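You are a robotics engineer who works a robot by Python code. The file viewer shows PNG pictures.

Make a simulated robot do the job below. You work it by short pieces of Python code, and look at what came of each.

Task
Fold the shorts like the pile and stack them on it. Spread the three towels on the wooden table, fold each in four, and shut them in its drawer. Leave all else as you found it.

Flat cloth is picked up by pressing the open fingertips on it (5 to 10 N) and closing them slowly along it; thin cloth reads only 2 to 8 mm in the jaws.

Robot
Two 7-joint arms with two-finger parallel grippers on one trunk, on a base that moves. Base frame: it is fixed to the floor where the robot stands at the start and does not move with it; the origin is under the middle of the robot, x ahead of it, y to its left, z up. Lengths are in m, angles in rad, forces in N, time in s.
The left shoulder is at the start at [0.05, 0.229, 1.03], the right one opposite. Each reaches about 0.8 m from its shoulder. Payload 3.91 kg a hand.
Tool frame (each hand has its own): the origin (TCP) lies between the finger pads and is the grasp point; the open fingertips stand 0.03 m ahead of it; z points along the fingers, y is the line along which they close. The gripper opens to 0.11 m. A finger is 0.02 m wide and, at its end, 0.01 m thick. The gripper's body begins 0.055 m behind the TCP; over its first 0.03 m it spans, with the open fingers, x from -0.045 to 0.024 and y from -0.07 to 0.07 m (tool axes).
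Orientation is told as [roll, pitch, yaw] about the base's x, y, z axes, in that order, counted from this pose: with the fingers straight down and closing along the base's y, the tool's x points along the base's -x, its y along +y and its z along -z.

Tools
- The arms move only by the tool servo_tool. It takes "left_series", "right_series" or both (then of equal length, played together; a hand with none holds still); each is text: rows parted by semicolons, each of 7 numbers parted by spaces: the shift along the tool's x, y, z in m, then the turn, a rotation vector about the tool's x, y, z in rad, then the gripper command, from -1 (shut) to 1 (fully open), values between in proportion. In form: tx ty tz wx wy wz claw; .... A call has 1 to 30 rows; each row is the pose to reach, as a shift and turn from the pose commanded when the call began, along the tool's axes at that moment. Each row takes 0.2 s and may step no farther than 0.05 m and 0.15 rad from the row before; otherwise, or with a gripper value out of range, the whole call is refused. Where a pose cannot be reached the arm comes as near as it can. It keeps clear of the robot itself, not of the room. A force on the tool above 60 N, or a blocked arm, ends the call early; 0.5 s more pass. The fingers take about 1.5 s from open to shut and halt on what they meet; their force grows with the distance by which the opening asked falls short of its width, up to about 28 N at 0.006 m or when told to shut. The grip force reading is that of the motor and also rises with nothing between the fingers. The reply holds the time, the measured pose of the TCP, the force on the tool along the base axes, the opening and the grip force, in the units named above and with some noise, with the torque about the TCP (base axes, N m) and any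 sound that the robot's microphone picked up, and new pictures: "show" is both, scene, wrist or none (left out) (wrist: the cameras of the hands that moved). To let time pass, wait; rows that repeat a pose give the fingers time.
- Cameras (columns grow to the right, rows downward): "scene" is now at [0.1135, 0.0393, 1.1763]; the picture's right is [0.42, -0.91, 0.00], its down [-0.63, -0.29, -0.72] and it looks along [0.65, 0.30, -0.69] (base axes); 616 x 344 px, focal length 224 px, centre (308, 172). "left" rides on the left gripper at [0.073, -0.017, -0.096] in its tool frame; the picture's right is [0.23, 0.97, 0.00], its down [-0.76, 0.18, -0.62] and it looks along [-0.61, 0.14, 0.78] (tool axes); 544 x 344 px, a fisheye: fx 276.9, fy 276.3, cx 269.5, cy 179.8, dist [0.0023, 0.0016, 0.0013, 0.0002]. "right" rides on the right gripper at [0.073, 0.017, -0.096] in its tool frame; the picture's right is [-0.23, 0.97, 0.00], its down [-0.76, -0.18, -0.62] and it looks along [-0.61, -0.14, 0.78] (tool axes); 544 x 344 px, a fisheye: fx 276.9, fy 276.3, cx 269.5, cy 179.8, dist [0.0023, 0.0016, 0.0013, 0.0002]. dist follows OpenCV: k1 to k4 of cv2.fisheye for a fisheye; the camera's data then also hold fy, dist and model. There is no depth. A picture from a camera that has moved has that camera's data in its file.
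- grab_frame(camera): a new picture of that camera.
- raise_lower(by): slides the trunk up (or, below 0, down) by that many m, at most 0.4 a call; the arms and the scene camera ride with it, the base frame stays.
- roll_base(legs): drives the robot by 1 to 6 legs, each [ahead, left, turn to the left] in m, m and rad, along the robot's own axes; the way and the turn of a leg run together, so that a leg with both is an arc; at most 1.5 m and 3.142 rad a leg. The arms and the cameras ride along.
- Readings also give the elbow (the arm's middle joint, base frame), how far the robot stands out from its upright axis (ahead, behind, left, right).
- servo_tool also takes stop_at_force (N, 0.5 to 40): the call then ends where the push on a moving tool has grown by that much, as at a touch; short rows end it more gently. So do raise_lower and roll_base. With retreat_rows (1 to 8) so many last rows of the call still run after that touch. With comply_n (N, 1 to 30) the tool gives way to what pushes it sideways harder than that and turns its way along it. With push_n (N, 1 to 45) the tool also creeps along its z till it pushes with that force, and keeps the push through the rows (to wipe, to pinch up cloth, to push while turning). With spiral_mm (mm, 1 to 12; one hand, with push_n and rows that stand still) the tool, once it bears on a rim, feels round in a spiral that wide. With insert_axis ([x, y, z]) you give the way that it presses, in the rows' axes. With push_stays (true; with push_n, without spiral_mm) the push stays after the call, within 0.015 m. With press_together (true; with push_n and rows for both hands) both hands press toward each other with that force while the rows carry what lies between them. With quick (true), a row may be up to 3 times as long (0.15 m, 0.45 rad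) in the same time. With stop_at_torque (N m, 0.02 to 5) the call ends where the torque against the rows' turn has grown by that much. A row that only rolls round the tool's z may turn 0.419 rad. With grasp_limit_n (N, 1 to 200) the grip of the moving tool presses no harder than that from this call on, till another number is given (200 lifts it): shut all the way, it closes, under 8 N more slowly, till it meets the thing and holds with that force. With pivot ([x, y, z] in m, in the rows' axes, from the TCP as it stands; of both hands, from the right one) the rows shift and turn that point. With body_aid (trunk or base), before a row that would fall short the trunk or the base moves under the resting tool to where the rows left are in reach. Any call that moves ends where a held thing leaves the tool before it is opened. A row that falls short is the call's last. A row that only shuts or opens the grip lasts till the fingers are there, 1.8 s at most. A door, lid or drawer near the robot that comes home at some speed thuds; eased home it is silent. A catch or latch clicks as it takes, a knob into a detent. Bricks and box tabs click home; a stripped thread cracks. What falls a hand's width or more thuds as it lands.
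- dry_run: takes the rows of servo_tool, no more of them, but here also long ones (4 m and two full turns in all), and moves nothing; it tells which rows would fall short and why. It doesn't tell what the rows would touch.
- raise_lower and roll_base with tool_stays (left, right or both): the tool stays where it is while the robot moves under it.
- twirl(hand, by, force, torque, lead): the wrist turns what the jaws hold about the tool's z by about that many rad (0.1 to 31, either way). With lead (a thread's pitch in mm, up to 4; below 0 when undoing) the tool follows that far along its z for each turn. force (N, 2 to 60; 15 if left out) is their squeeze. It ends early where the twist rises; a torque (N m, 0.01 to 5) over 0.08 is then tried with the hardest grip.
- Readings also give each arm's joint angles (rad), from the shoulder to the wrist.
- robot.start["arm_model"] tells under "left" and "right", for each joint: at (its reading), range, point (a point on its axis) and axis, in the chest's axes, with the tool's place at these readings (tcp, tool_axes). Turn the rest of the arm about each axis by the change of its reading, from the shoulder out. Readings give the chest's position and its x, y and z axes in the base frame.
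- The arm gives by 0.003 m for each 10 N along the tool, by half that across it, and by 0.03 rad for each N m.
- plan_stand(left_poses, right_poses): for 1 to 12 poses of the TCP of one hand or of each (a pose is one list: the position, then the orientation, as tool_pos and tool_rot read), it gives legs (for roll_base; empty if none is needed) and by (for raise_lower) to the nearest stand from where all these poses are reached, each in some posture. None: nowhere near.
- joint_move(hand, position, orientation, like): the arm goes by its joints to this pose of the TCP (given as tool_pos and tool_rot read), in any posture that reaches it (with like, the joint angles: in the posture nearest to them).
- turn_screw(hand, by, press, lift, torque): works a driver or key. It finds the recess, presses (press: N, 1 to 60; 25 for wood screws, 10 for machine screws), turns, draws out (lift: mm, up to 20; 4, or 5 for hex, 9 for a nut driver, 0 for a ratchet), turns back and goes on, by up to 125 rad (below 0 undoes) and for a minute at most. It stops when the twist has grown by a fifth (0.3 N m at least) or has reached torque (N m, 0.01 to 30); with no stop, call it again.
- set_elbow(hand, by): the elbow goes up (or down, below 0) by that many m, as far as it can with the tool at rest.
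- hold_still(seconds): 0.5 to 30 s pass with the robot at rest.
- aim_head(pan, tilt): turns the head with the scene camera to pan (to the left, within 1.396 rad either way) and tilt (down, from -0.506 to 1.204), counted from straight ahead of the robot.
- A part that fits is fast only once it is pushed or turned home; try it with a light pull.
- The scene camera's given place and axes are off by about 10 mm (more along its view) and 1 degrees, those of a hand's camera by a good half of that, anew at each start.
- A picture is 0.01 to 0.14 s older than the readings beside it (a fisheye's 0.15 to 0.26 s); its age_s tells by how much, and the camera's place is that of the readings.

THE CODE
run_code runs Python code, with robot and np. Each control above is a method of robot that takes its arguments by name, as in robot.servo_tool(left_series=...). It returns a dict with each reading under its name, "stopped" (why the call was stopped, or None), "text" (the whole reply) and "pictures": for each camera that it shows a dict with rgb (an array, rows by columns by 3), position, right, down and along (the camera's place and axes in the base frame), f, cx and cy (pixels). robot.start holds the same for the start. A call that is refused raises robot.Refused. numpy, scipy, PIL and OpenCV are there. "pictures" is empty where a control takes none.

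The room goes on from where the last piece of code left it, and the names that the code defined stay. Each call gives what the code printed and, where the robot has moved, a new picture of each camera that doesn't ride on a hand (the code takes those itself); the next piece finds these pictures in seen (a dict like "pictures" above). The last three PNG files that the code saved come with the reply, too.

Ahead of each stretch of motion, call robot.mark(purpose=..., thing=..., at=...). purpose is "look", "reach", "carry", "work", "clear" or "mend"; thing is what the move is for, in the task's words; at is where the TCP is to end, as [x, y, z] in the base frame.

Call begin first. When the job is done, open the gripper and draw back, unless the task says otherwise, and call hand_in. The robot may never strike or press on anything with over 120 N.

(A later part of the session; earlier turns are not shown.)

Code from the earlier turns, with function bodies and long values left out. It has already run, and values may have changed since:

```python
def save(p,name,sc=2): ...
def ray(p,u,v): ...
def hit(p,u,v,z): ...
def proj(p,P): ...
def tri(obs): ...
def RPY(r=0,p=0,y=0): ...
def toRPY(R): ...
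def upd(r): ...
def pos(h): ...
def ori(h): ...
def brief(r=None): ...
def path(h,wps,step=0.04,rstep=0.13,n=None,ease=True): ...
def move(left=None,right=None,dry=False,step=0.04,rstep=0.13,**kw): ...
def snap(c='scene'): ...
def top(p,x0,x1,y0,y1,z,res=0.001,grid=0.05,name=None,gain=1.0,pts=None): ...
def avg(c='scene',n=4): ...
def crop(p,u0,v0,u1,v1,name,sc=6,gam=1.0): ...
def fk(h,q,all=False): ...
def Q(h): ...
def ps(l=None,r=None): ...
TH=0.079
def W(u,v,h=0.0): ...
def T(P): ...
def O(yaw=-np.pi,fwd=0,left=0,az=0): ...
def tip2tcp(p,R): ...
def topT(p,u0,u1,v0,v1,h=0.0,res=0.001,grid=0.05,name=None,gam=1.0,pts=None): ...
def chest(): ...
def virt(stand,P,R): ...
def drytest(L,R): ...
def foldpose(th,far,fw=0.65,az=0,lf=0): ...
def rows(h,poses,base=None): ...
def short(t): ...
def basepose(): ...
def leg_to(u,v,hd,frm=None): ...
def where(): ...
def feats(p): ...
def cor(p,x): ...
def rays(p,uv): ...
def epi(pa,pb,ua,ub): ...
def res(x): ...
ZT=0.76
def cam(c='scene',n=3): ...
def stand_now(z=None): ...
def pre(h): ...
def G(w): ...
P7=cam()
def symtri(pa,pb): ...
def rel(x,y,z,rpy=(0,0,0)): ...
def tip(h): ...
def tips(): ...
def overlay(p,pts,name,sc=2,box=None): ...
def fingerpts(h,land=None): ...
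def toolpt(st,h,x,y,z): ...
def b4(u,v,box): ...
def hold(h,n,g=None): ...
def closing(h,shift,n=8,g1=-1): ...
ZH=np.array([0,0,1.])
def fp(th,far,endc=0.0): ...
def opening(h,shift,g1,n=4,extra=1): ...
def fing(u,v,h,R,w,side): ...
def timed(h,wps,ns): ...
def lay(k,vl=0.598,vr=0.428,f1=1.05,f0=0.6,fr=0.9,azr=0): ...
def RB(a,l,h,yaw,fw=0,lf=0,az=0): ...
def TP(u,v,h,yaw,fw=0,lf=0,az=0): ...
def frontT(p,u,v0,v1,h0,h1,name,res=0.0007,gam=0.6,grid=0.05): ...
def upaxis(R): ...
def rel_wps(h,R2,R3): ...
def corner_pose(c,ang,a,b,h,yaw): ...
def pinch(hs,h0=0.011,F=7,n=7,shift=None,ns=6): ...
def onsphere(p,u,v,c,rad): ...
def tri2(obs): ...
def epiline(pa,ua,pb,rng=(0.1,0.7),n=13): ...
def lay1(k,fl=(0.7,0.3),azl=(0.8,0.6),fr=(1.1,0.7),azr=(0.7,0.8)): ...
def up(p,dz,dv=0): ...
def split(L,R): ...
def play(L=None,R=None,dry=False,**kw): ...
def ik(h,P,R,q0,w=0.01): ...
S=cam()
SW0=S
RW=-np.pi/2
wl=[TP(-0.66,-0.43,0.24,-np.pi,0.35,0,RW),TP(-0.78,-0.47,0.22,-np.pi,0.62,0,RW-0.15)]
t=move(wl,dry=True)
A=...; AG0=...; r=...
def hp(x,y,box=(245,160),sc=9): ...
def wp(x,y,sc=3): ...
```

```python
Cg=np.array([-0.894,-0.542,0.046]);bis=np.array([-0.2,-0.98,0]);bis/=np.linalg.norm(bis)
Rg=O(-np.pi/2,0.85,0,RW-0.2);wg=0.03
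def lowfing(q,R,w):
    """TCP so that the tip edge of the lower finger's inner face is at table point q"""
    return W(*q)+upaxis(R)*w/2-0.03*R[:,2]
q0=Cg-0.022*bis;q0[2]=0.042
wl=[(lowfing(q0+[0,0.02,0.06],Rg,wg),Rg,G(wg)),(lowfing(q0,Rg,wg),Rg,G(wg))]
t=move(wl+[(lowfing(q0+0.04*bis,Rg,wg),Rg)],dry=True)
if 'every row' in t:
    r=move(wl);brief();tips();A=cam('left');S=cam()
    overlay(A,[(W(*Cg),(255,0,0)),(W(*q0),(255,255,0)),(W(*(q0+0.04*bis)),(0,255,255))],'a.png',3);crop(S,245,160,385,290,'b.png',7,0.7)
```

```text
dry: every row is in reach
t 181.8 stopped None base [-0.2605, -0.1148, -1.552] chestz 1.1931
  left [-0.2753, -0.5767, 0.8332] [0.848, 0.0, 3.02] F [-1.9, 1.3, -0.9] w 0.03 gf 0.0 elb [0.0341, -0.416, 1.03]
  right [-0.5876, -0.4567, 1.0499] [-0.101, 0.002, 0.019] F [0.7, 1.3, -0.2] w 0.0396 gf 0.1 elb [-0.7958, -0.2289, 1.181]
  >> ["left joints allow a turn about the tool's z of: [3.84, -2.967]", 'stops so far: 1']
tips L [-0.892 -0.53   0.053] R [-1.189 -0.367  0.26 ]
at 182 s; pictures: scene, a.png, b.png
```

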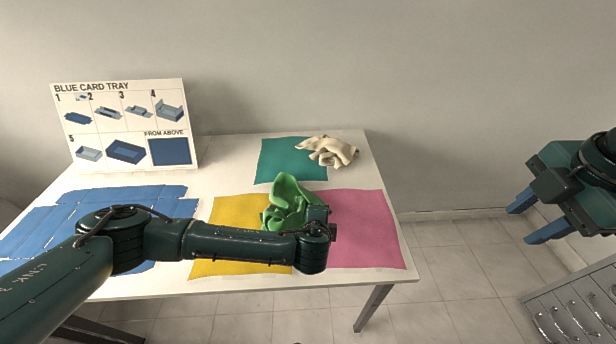

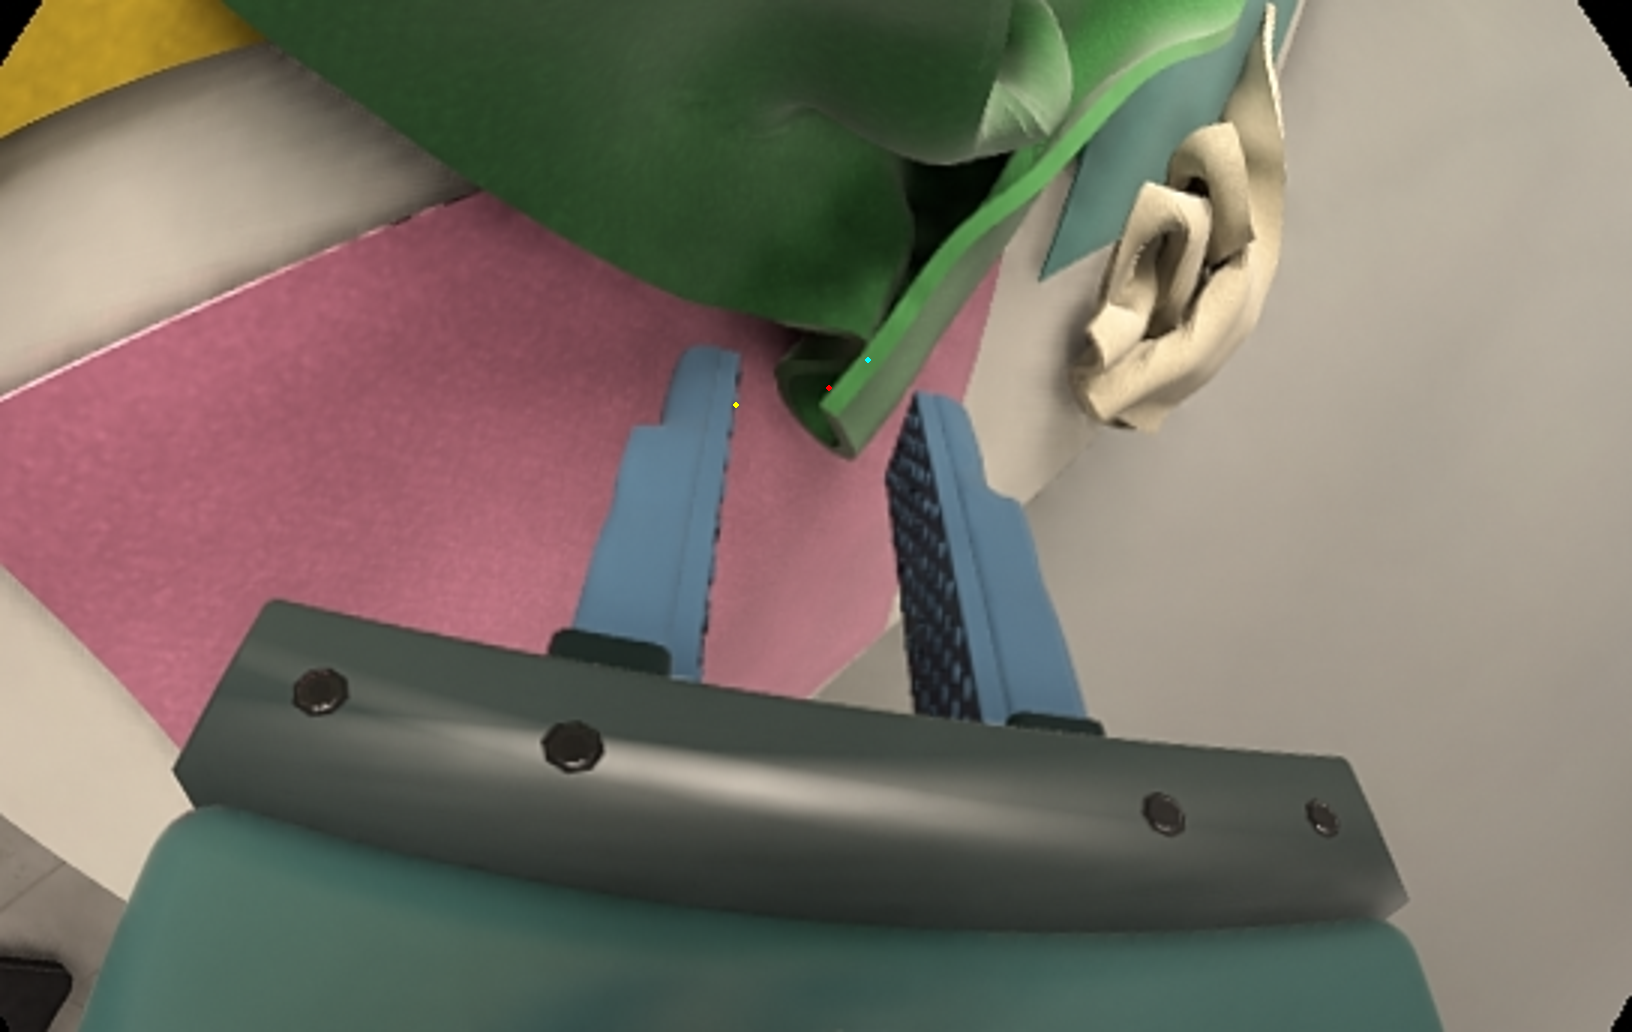

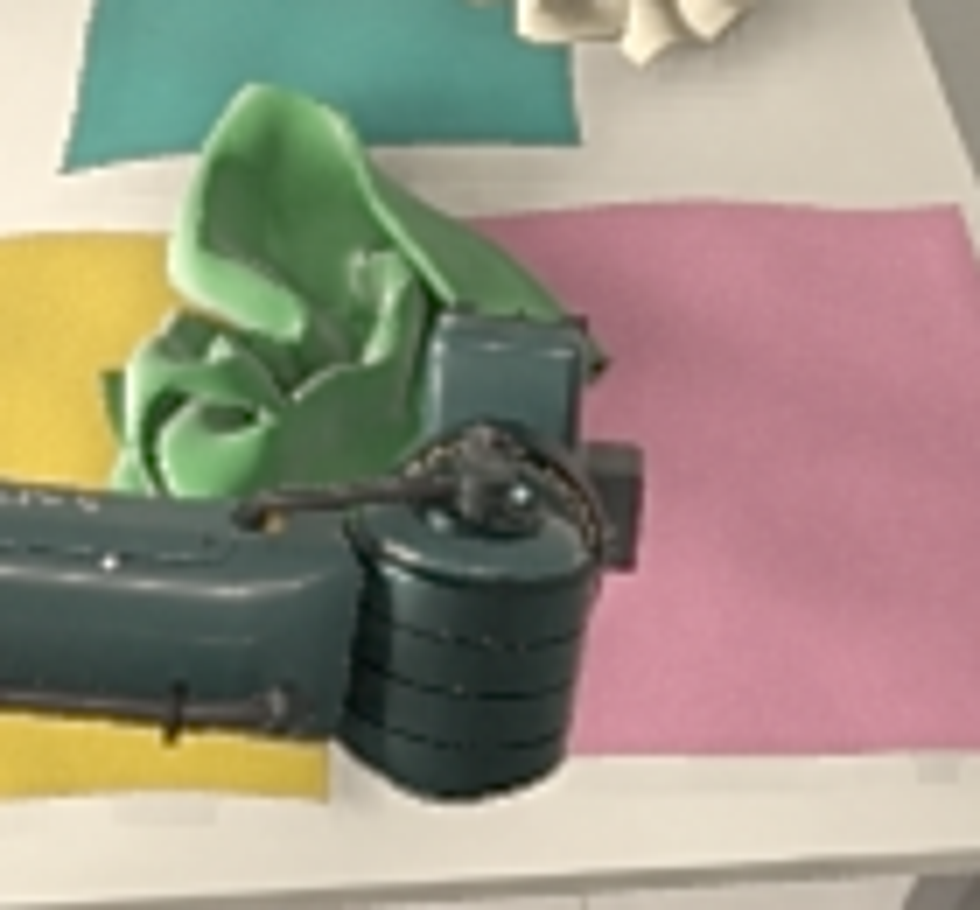

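```python
Cg2,res_=tri2([(AG0,*wp(1033,297)),(A,*wp(826,406))]);print(Cg2,res_,tri2([(AG0,*wp(1087,265)),(A,*wp(852,457))]),tri2([(AG0,*wp(1012,272)),(A,*wp(864,338))]))
q1=Cg2+0.016*bis;q1[2]=Cg2[2]-0.005;qm=Cg2-0.005*bis;qm[2]=q1[2];print(q1)
if np.linalg.norm(Cg2-Cg)<0.012 and q1[2]>0.036:
    pe=lowfing(q1,Rg,wg)
    L=timed('left',[(lowfing(qm,Rg,wg),Rg),(pe,Rg),(pe,Rg),(pe-0.004*upaxis(Rg),Rg,-1),(pe-0.004*upaxis(Rg),Rg,-1)],[2,3,1,4,2])
    r=play(L);brief();tips();A=cam('left');save(A,'a.png')
```

```text
[-0.894 -0.54   0.048] [[1.0, 0.8], [1.0, -2.6]] (array([-0.922, -0.559,  0.043]), [[0.9, 0.9], [1.0, -2.2]]) (array([-0.885, -0.55 ,  0.046]), [[0.5, 0.3], [0.4, -1.3]])
[-0.897 -0.555  0.043]
t 184.9 stopped None base [-0.2605, -0.1148, -1.552] chestz 1.1931
  left [-0.2803, -0.6082, 0.8312] [0.848, 0.0, 3.02] F [-1.8, 1.2, -0.8] w 0.0 gf 20.9 elb [0.0238, -0.4209, 1.033]
  right [-0.5876, -0.4567, 1.05] [-0.101, 0.002, 0.019] F [0.6, 1.1, 0.0] w 0.0396 gf 0.1 elb [-0.7958, -0.2289, 1.181]
  >> ["left joints allow a turn about the tool's z of: [3.84, -3.142]", 'stops so far: 1']
tips L [-0.899 -0.561  0.051] R [-1.189 -0.367  0.26 ]
at 185 s; pictures: scene, a.png
```

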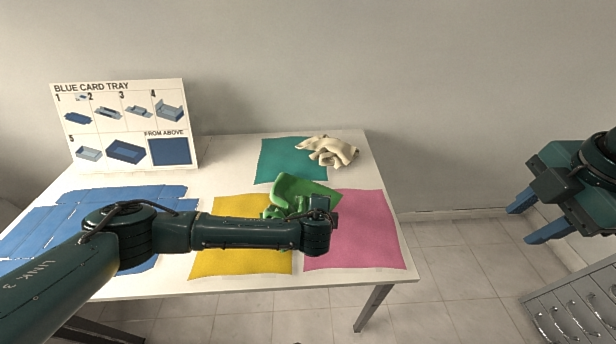

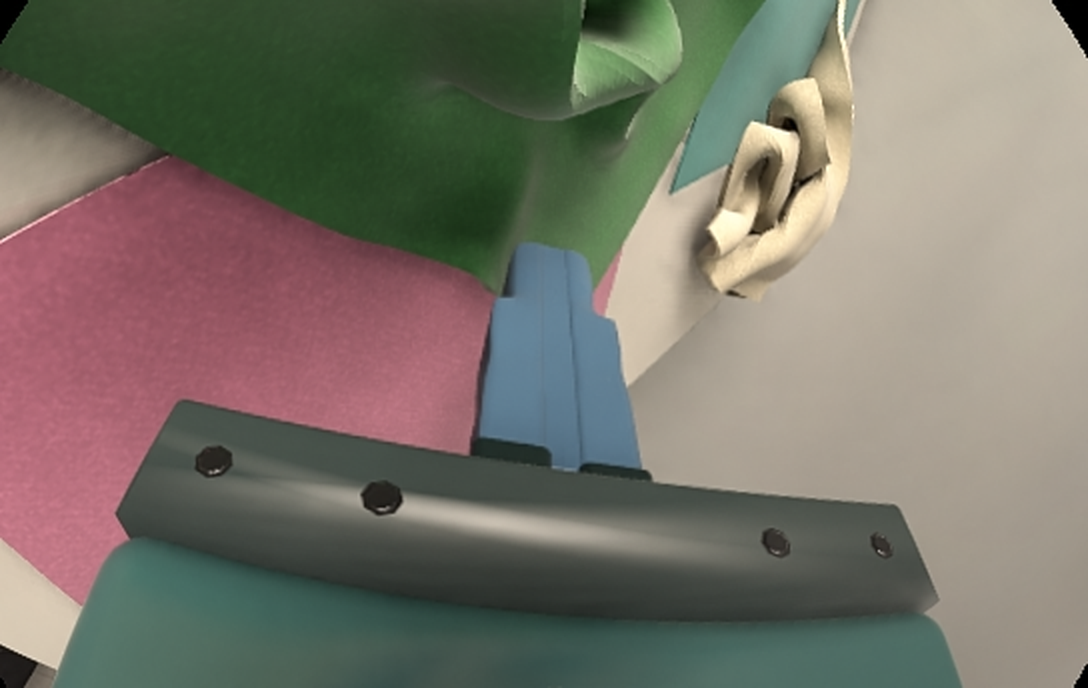

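```python
robot.mark(purpose='mend',thing='the green towel',at=W(-0.88,-0.58,0.2).tolist())
wl=[(pos('left')+0.06*ZH,ori('left'),G(0.03)),TP(-0.86,-0.56,0.17,-np.pi,0.55,0,RW-0.15)+(G(0.05),)]
t=move(wl,dry=True)
if 'every row' in t:
    Ac=A;r=move(wl);tips();A=cam('left');AG1=A;S=cam();crop(A,0,0,544,344,'a.png',3,0.8);crop(S,245,140,385,270,'b.png',7,0.7)
```

```text
dry: every row is in reach
tips L [-0.859 -0.561  0.17 ] R [-1.189 -0.367  0.26 ]
at 189 s; pictures: scene, a.png, b.png
```

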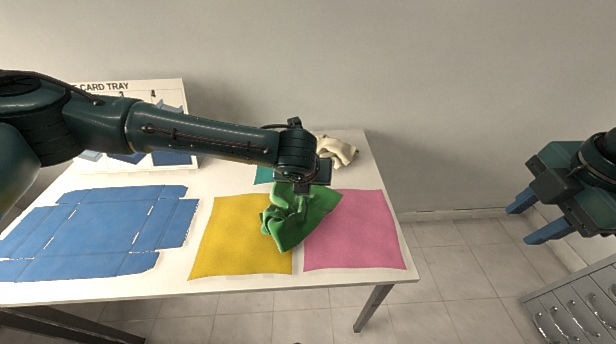

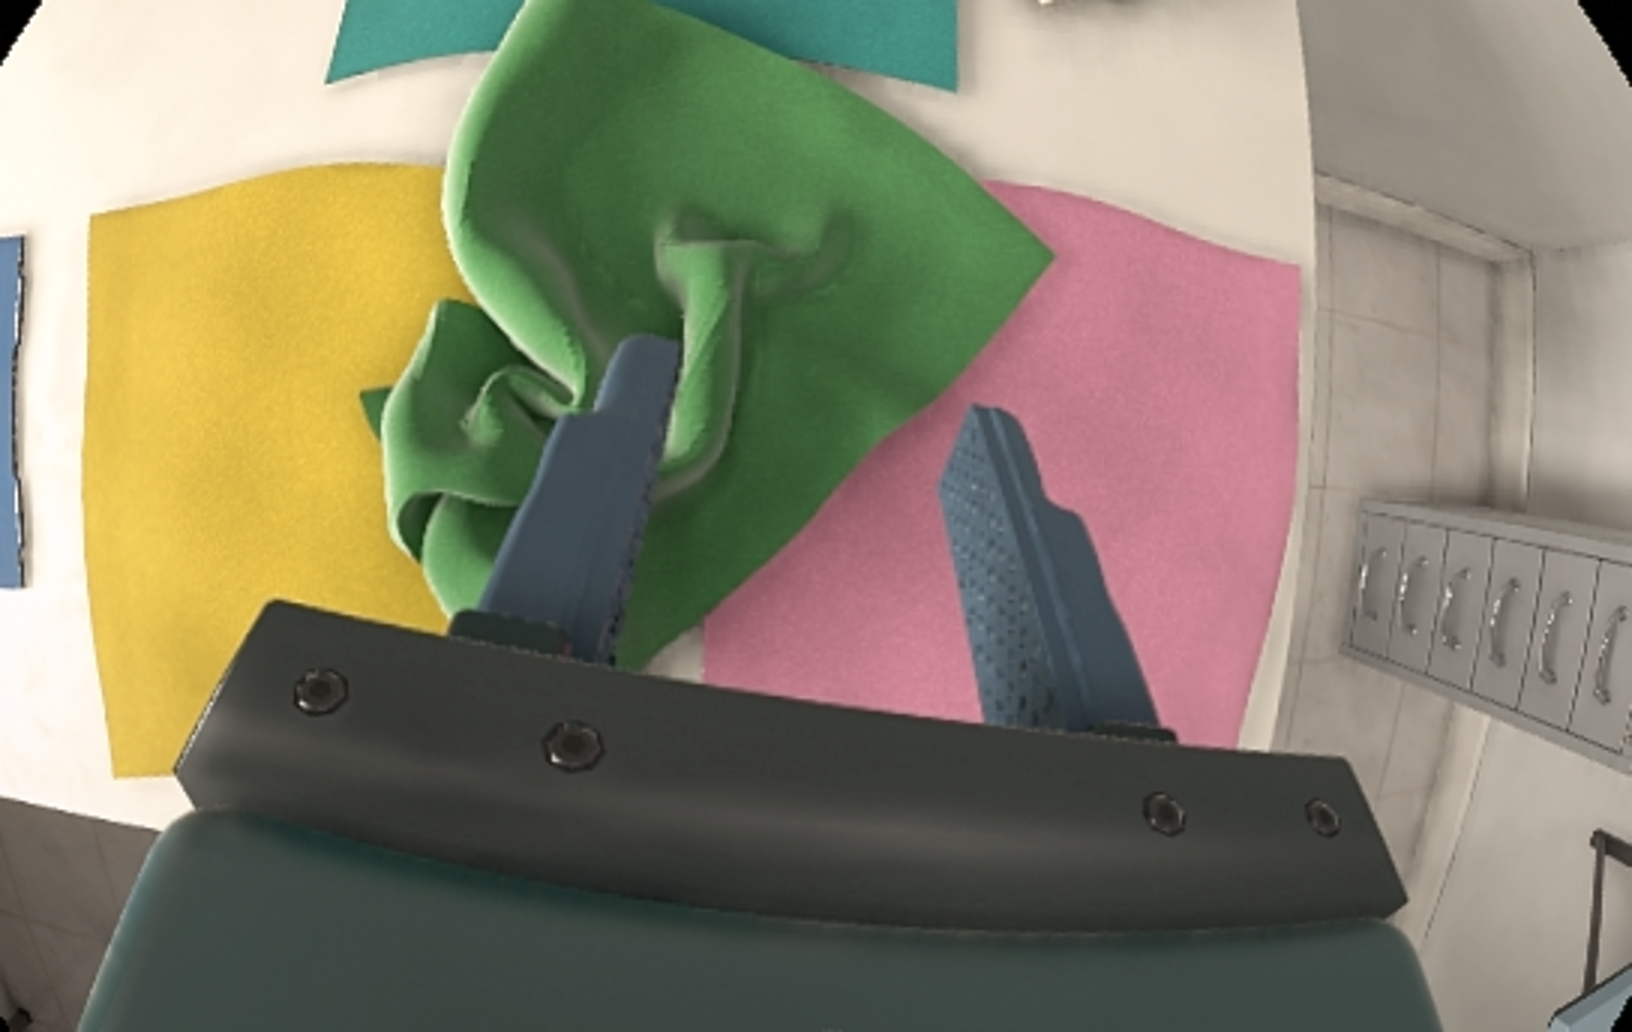

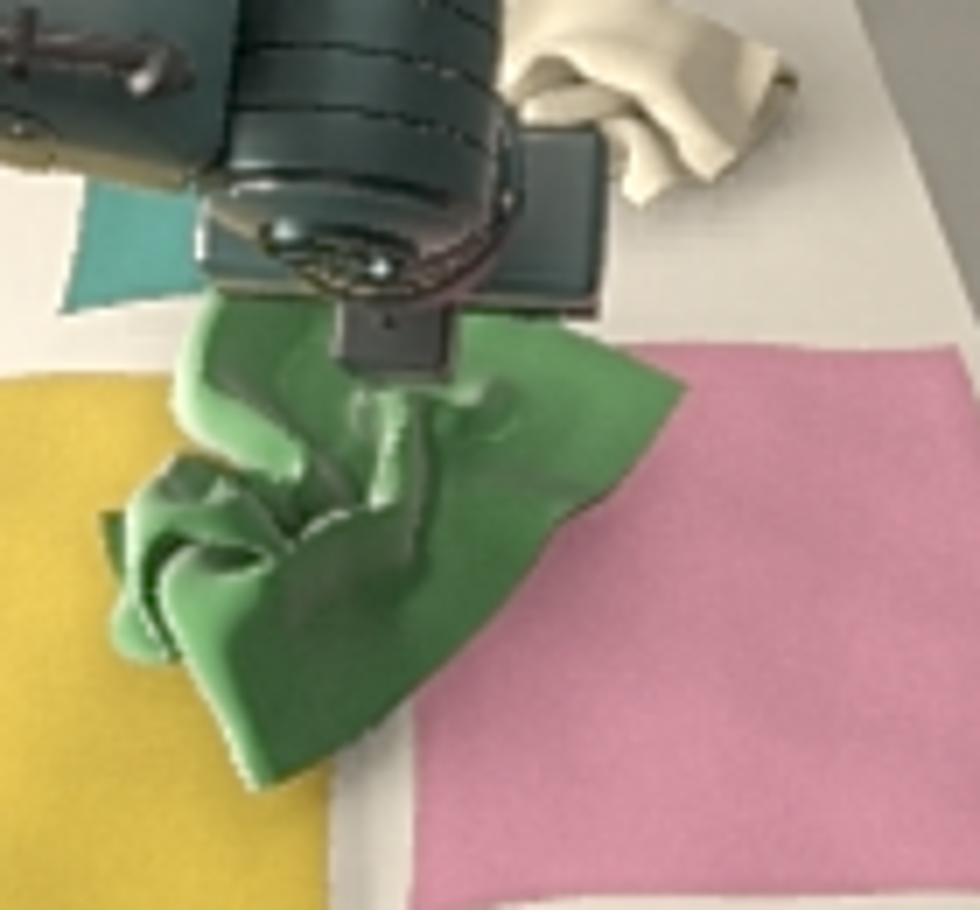

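```python
Cg,res_=tri2([(A,*wp(1055,257)),(S,*hp(688,385,(245,140),7))]);print(Cg,res_)
f=lambda x,y:T(hit(A,*wp(x,y),ZT+0.03))
c0=f(1055,257);e_far=f(900,122)-c0;e_near=f(945,395)-c0;print(c0,e_far/np.linalg.norm(e_far),e_near/np.linalg.norm(e_near))
e1=e_far/np.linalg.norm(e_far);e2=np.array([-e1[1],e1[0],0]);az2=np.arctan2(e2[1],e2[0])
Rg=O(0,0.35,0,az2-np.pi);print('x axis',Rg[:,0],'z',Rg[:,2])
q=c0+0.021*e1+0.013*e2
g=tip2tcp(W(q[0],q[1],0.06),Rg)
wl=[TP(-0.9,-0.58,0.14,-1.8,0.4,0,RW-0.3),(g,Rg,G(0.034))]
t=move(wl+[(g-0.03*ZH,Rg)],dry=True)
if 'every row' in t:
    robot.mark(purpose='reach',thing='the green towel',at=(g-0.03*ZH).tolist())
    r=move(wl);brief();tips();A=cam('left');overlay(A,fingerpts('left',0.03),'a.png',3)
```

```text
[-0.971 -0.632  0.021] [[1.4, -0.5], [-0.5, 0.3]]
[-0.965 -0.629  0.03 ] [ 0.805 -0.594  0.   ] [0.594 0.804 0.   ]
x axis [ 0.496  0.798 -0.343] z [-0.181 -0.291 -0.939]
dry: every row is in reach
t 193.5 stopped None base [-0.2605, -0.1148, -1.552] chestz 1.1937
  left [-0.3124, -0.6948, 0.8476] [-0.002, -0.345, -2.122] F [-1.0, 0.7, -0.4] w 0.0343 gf 0.0 elb [-0.054, -0.4449, 1.0698]
  right [-0.5876, -0.4568, 1.05] [-0.101, 0.002, 0.019] F [0.4, 1.1, -0.2] w 0.0396 gf 0.0 elb [-0.796, -0.228, 1.182]
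  >> ["left joints allow a turn about the tool's z of: [3.491, -2.967]", 'stops so far: 1']
tips L [-0.94  -0.631  0.059] R [-1.189 -0.367  0.26 ]
at 194 s; pictures: scene, a.png
```

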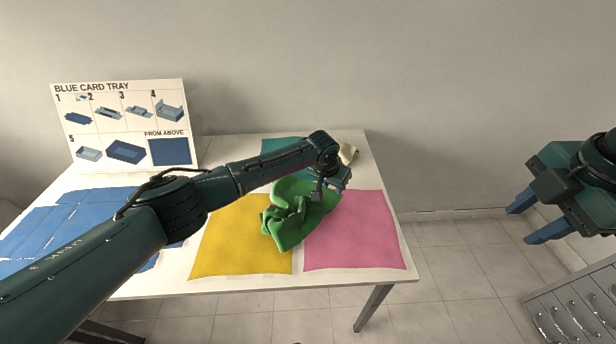

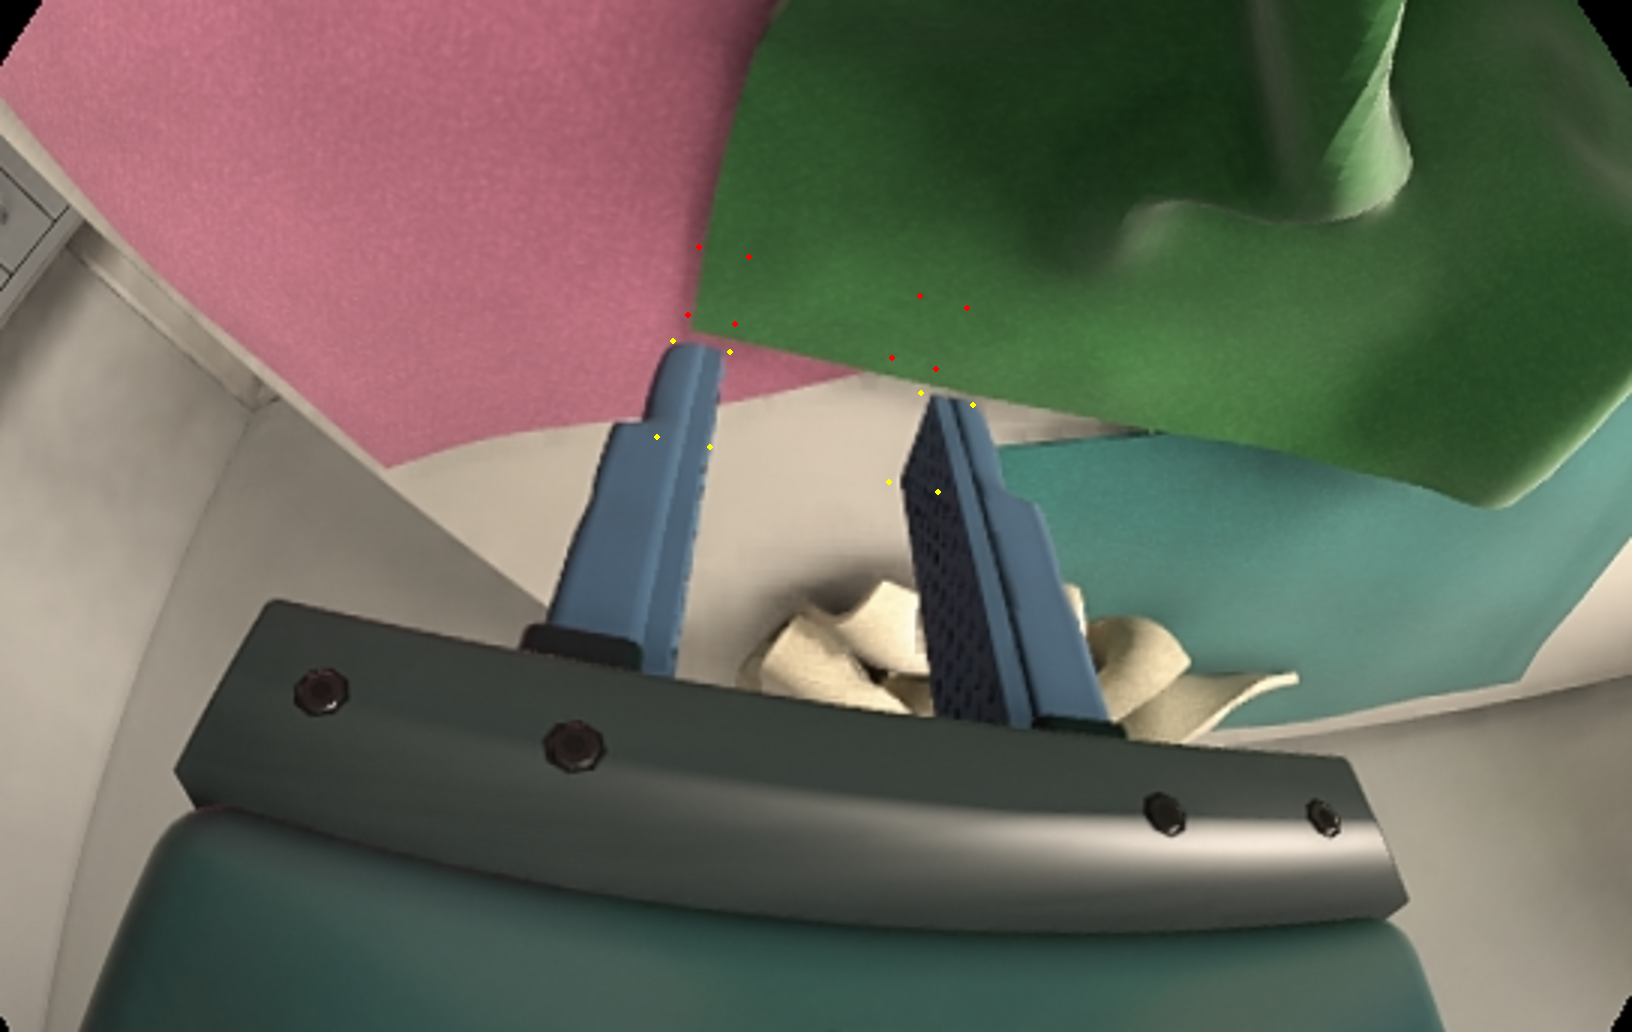

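```python
robot.mark(purpose='work',thing='the green towel',at=(pos('left')-0.03*ZH).tolist())
r=pinch(['left'],h0=0.036,F=5)
A=cam('left');save(A,'a.png',3)
```

```text
t 199.2 stopped None base [-0.2605, -0.1148, -1.552] chestz 1.1937
  left [-0.3158, -0.6992, 0.8182] [0.0, -0.358, -2.126] F [-0.6, 0.1, 6.4] w 0.004 gf 27.9 elb [-0.07, -0.438, 1.0589]
  right [-0.5876, -0.4564, 1.0502] [-0.101, 0.002, 0.019] F [0.7, 1.4, -0.1] w 0.0396 gf 0.0 elb [-0.796, -0.228, 1.182]
  >> ["left joints allow a turn about the tool's z of: [3.316, -2.967]", 'stops so far: 1']
tips L [-0.943 -0.636  0.03 ] R [-1.189 -0.367  0.26 ]
at 199 s; pictures: scene, a.png
```

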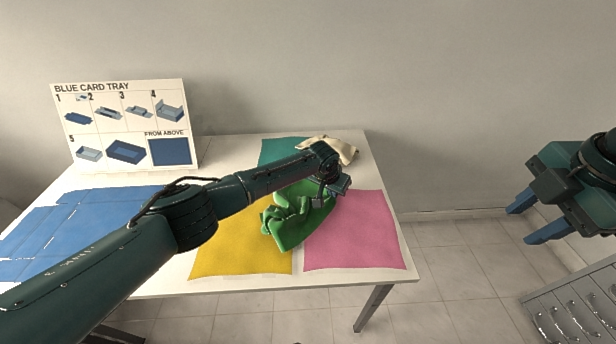

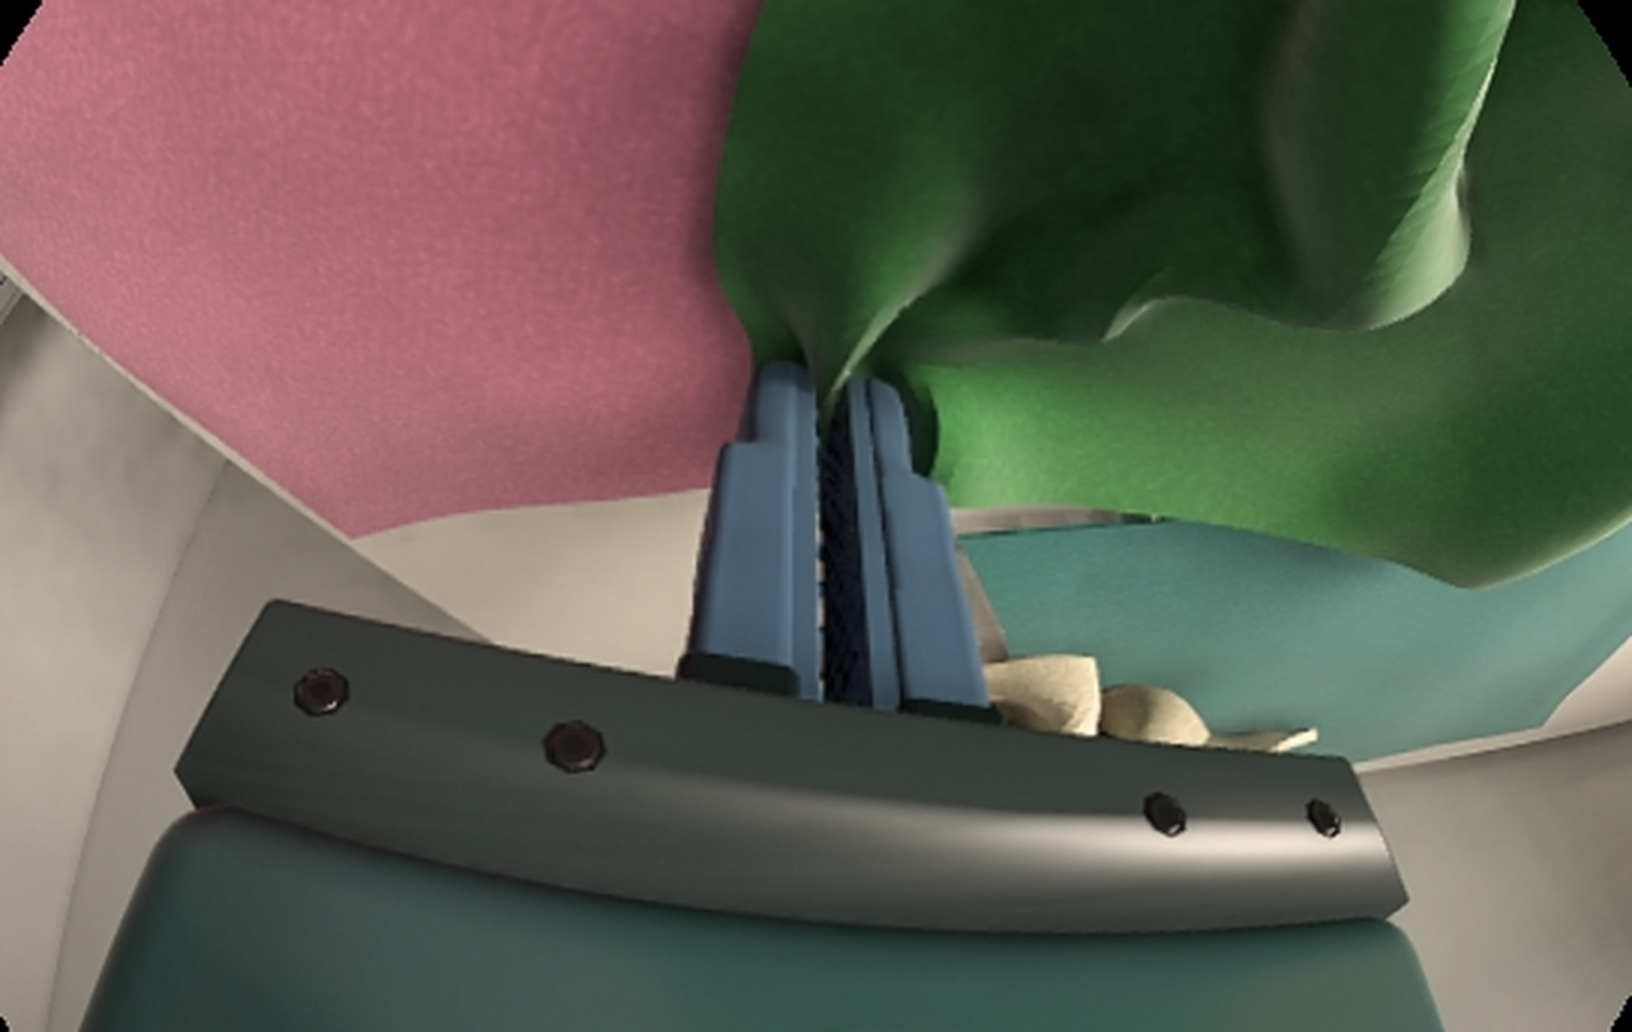

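```python
robot.mark(purpose='carry',thing='the green towel',at=W(0.3,0.05,0.55).tolist())
R1=ori('left')
wl=[(tip2tcp(W(-0.915,-0.622,0.12),R1),R1),RB(0.55,0.0,0.3,-1.2,0.55,0,-0.1),RB(0.53,0.05,0.48,-2.2,0.85,0,-0.2),RB(0.52,0.07,0.56,-np.pi,1.0,0,-0.25)]
t=move(wl,dry=True)
if 'every row' in t:
    r=move(wl);brief();tips();S=cam();SW1=S;save(S,'a.png',3)
```

```text
dry: every row is in reach
t 204.9 stopped None base [-0.2605, -0.1148, -1.552] chestz 1.1941
  left [-0.1805, -0.6118, 1.334] [-0.005, 0.988, 1.334] F [-2.6, 1.7, -1.9] w 0.0033 gf 27.9 elb [0.127, -0.391, 1.3279]
  right [-0.5876, -0.4569, 1.0499] [-0.101, 0.002, 0.019] F [0.8, 1.0, -0.4] w 0.0396 gf 0.1 elb [-0.796, -0.228, 1.182]
  >> ["left joints allow a turn about the tool's z of: [0.873, -5.411]", 'stops so far: 1']
tips L [-0.803 -0.575  0.557] R [-1.189 -0.367  0.26 ]
at 205 s; pictures: scene, a.png
```

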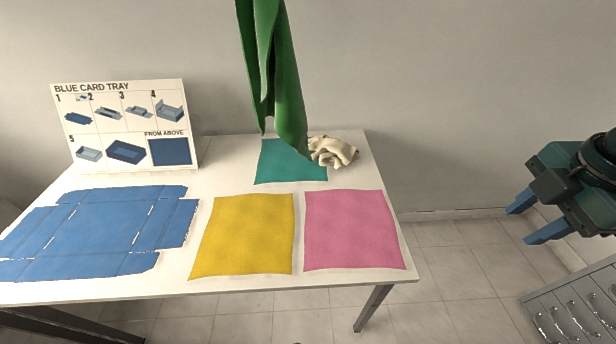

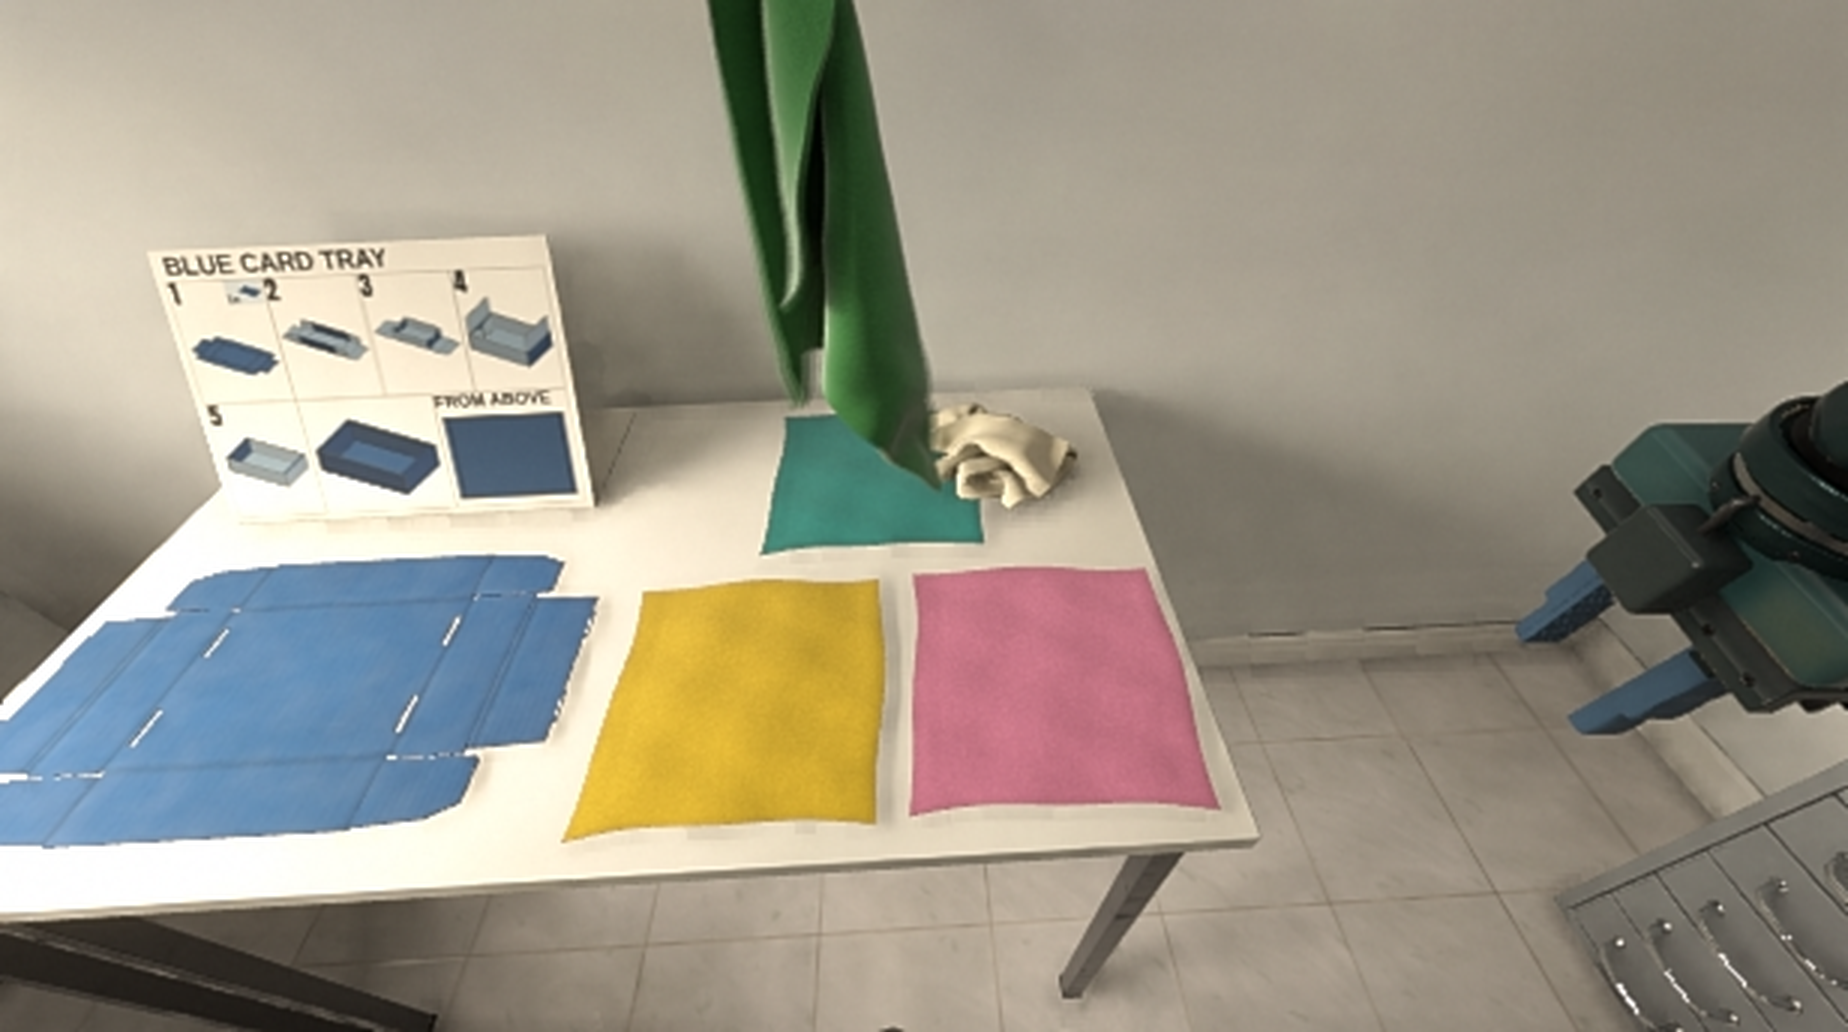

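```python
def legs_via(pts):
    out=[];frm=basepose()
    for u,v,hd in pts:
        out.append(leg_to(u,v,hd,frm));g=W(u,v);frm=(g[0],g[1],TH+hd)
    return out
r=upd(robot.roll_base(legs=legs_via([(-0.6,0.05,-0.8),(-0.25,-0.04,-0.12)])));print(r['stopped']);where()
r=upd(robot.aim_head(pan=0.0,tilt=0.55))
S=cam();crop(S,200,0,420,300,'b.png',4,0.6);A=cam('left');crop(A,0,0,544,344,'a.png',2,0.7)
```

```text
None
stand u,v,hd,z -0.254 -0.037 -0.133 1.1942 odo [0.3188, -0.0529, -0.05]
at 214 s; pictures: scene, b.png, a.png
```

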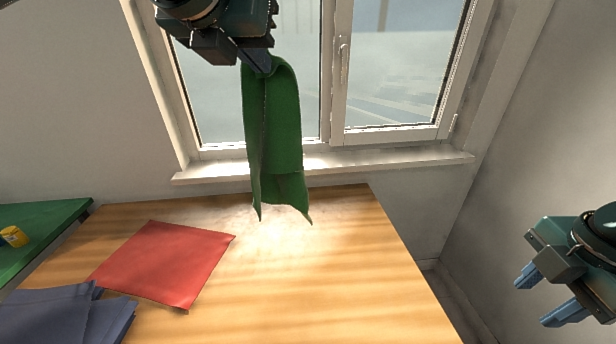

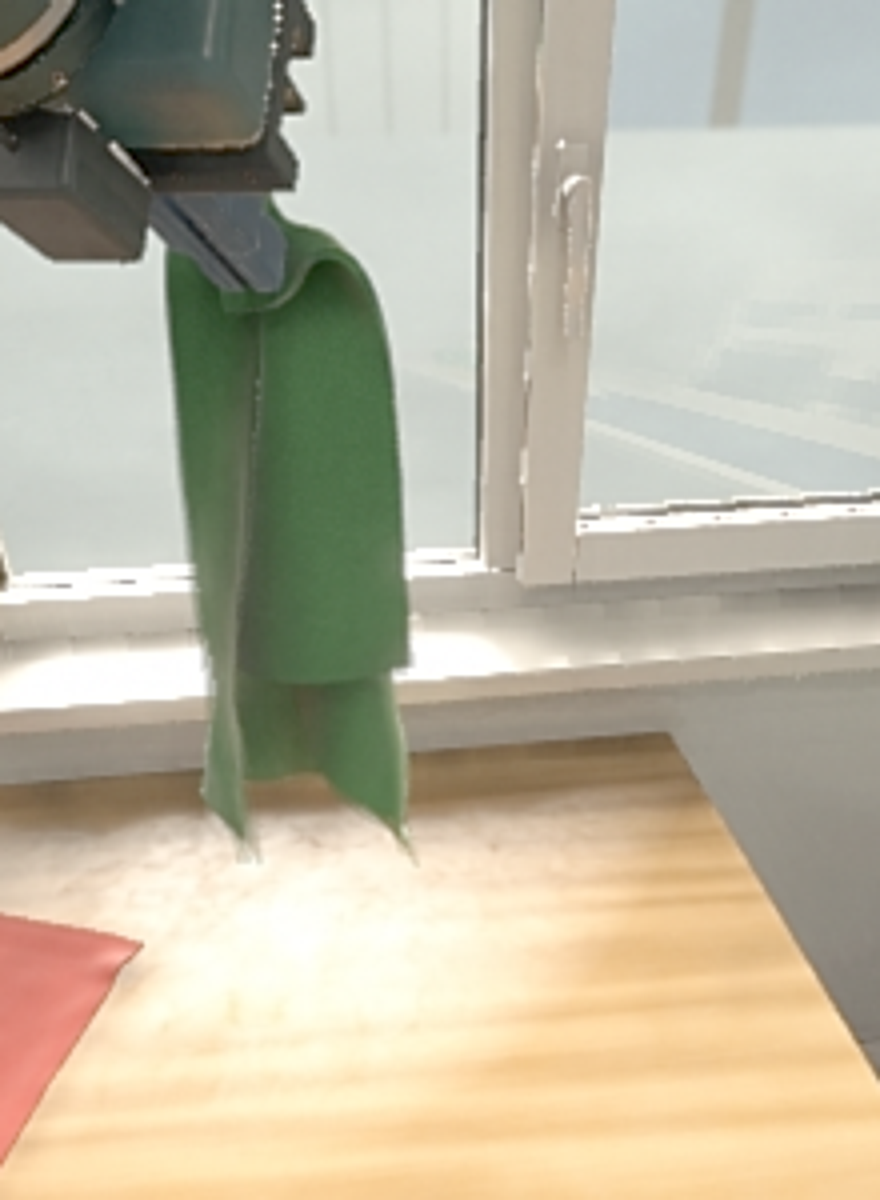

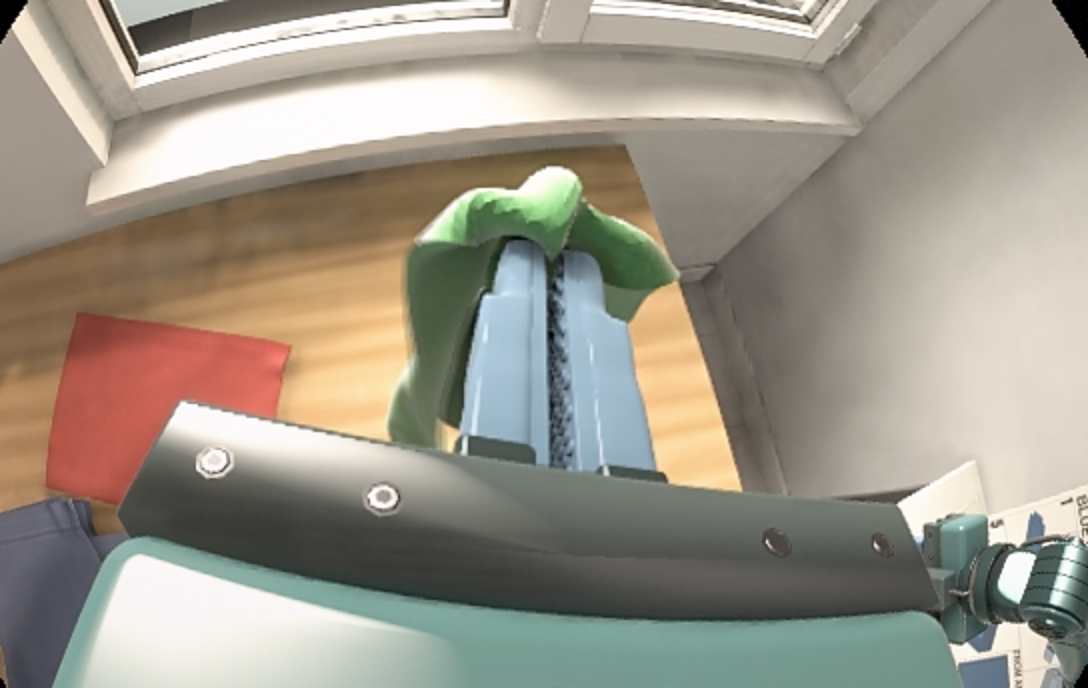

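```python
tA=pos('left')+0.03*ori('left')[:,2];print(T(tA),onsphere(S,302,166,tA,0.215))
Bq=onsphere(S,302,166,tA,0.215)[0][1]
Rg=O(np.pi/2,0,1.35,-0.3)
wr=[RB(0.42,-0.27,0.32,np.pi/2,0.1,0.6),(tip2tcp(W(*Bq)-0.09*Rg[:,2]+0.005*ZH,Rg),Rg,G(0.06))]
t=move(None,wr,dry=True)
if 'every row' in t:
    robot.mark(purpose='reach',thing='the green towel',at=W(*Bq).tolist())
    r=move(None,wr);brief();tips();print(Q('right'))
    B=cam('right');S=cam();save(B,'a.png',3);crop(S,220,40,420,280,'b.png',4,0.6)
```

```text
[ 0.272 -0.039  0.557] ([array([ 0.067, -0.075,  0.504]), array([ 0.319, -0.093,  0.354])], np.float64(0.1572994278834733))
dry: every row is in reach
t 219.8 stopped None base [0.3192, -0.0528, -0.05] chestz 1.1934
  left [0.8197, -0.0102, 1.334] [-0.003, 0.988, 2.84] F [-1.6, -2.4, -1.9] w 0.0033 gf 28.0 elb [0.6209, 0.3119, 1.3281]
  right [0.8692, -0.181, 1.1455] [0.011, -1.353, 1.34] F [-0.7, -0.5, 0.8] w 0.0597 gf 0.0 elb [0.5719, -0.487, 1.0919]
  >> ["right joints allow a turn about the tool's z of: [4.363, -2.094]", 'stops so far: 1']
tips L [ 0.272 -0.039  0.557] R [ 0.294 -0.176  0.379]
[ 1.094  0.693 -0.836  1.475  2.182 -0.998 -0.974]
at 220 s; pictures: scene, a.png, b.png
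```

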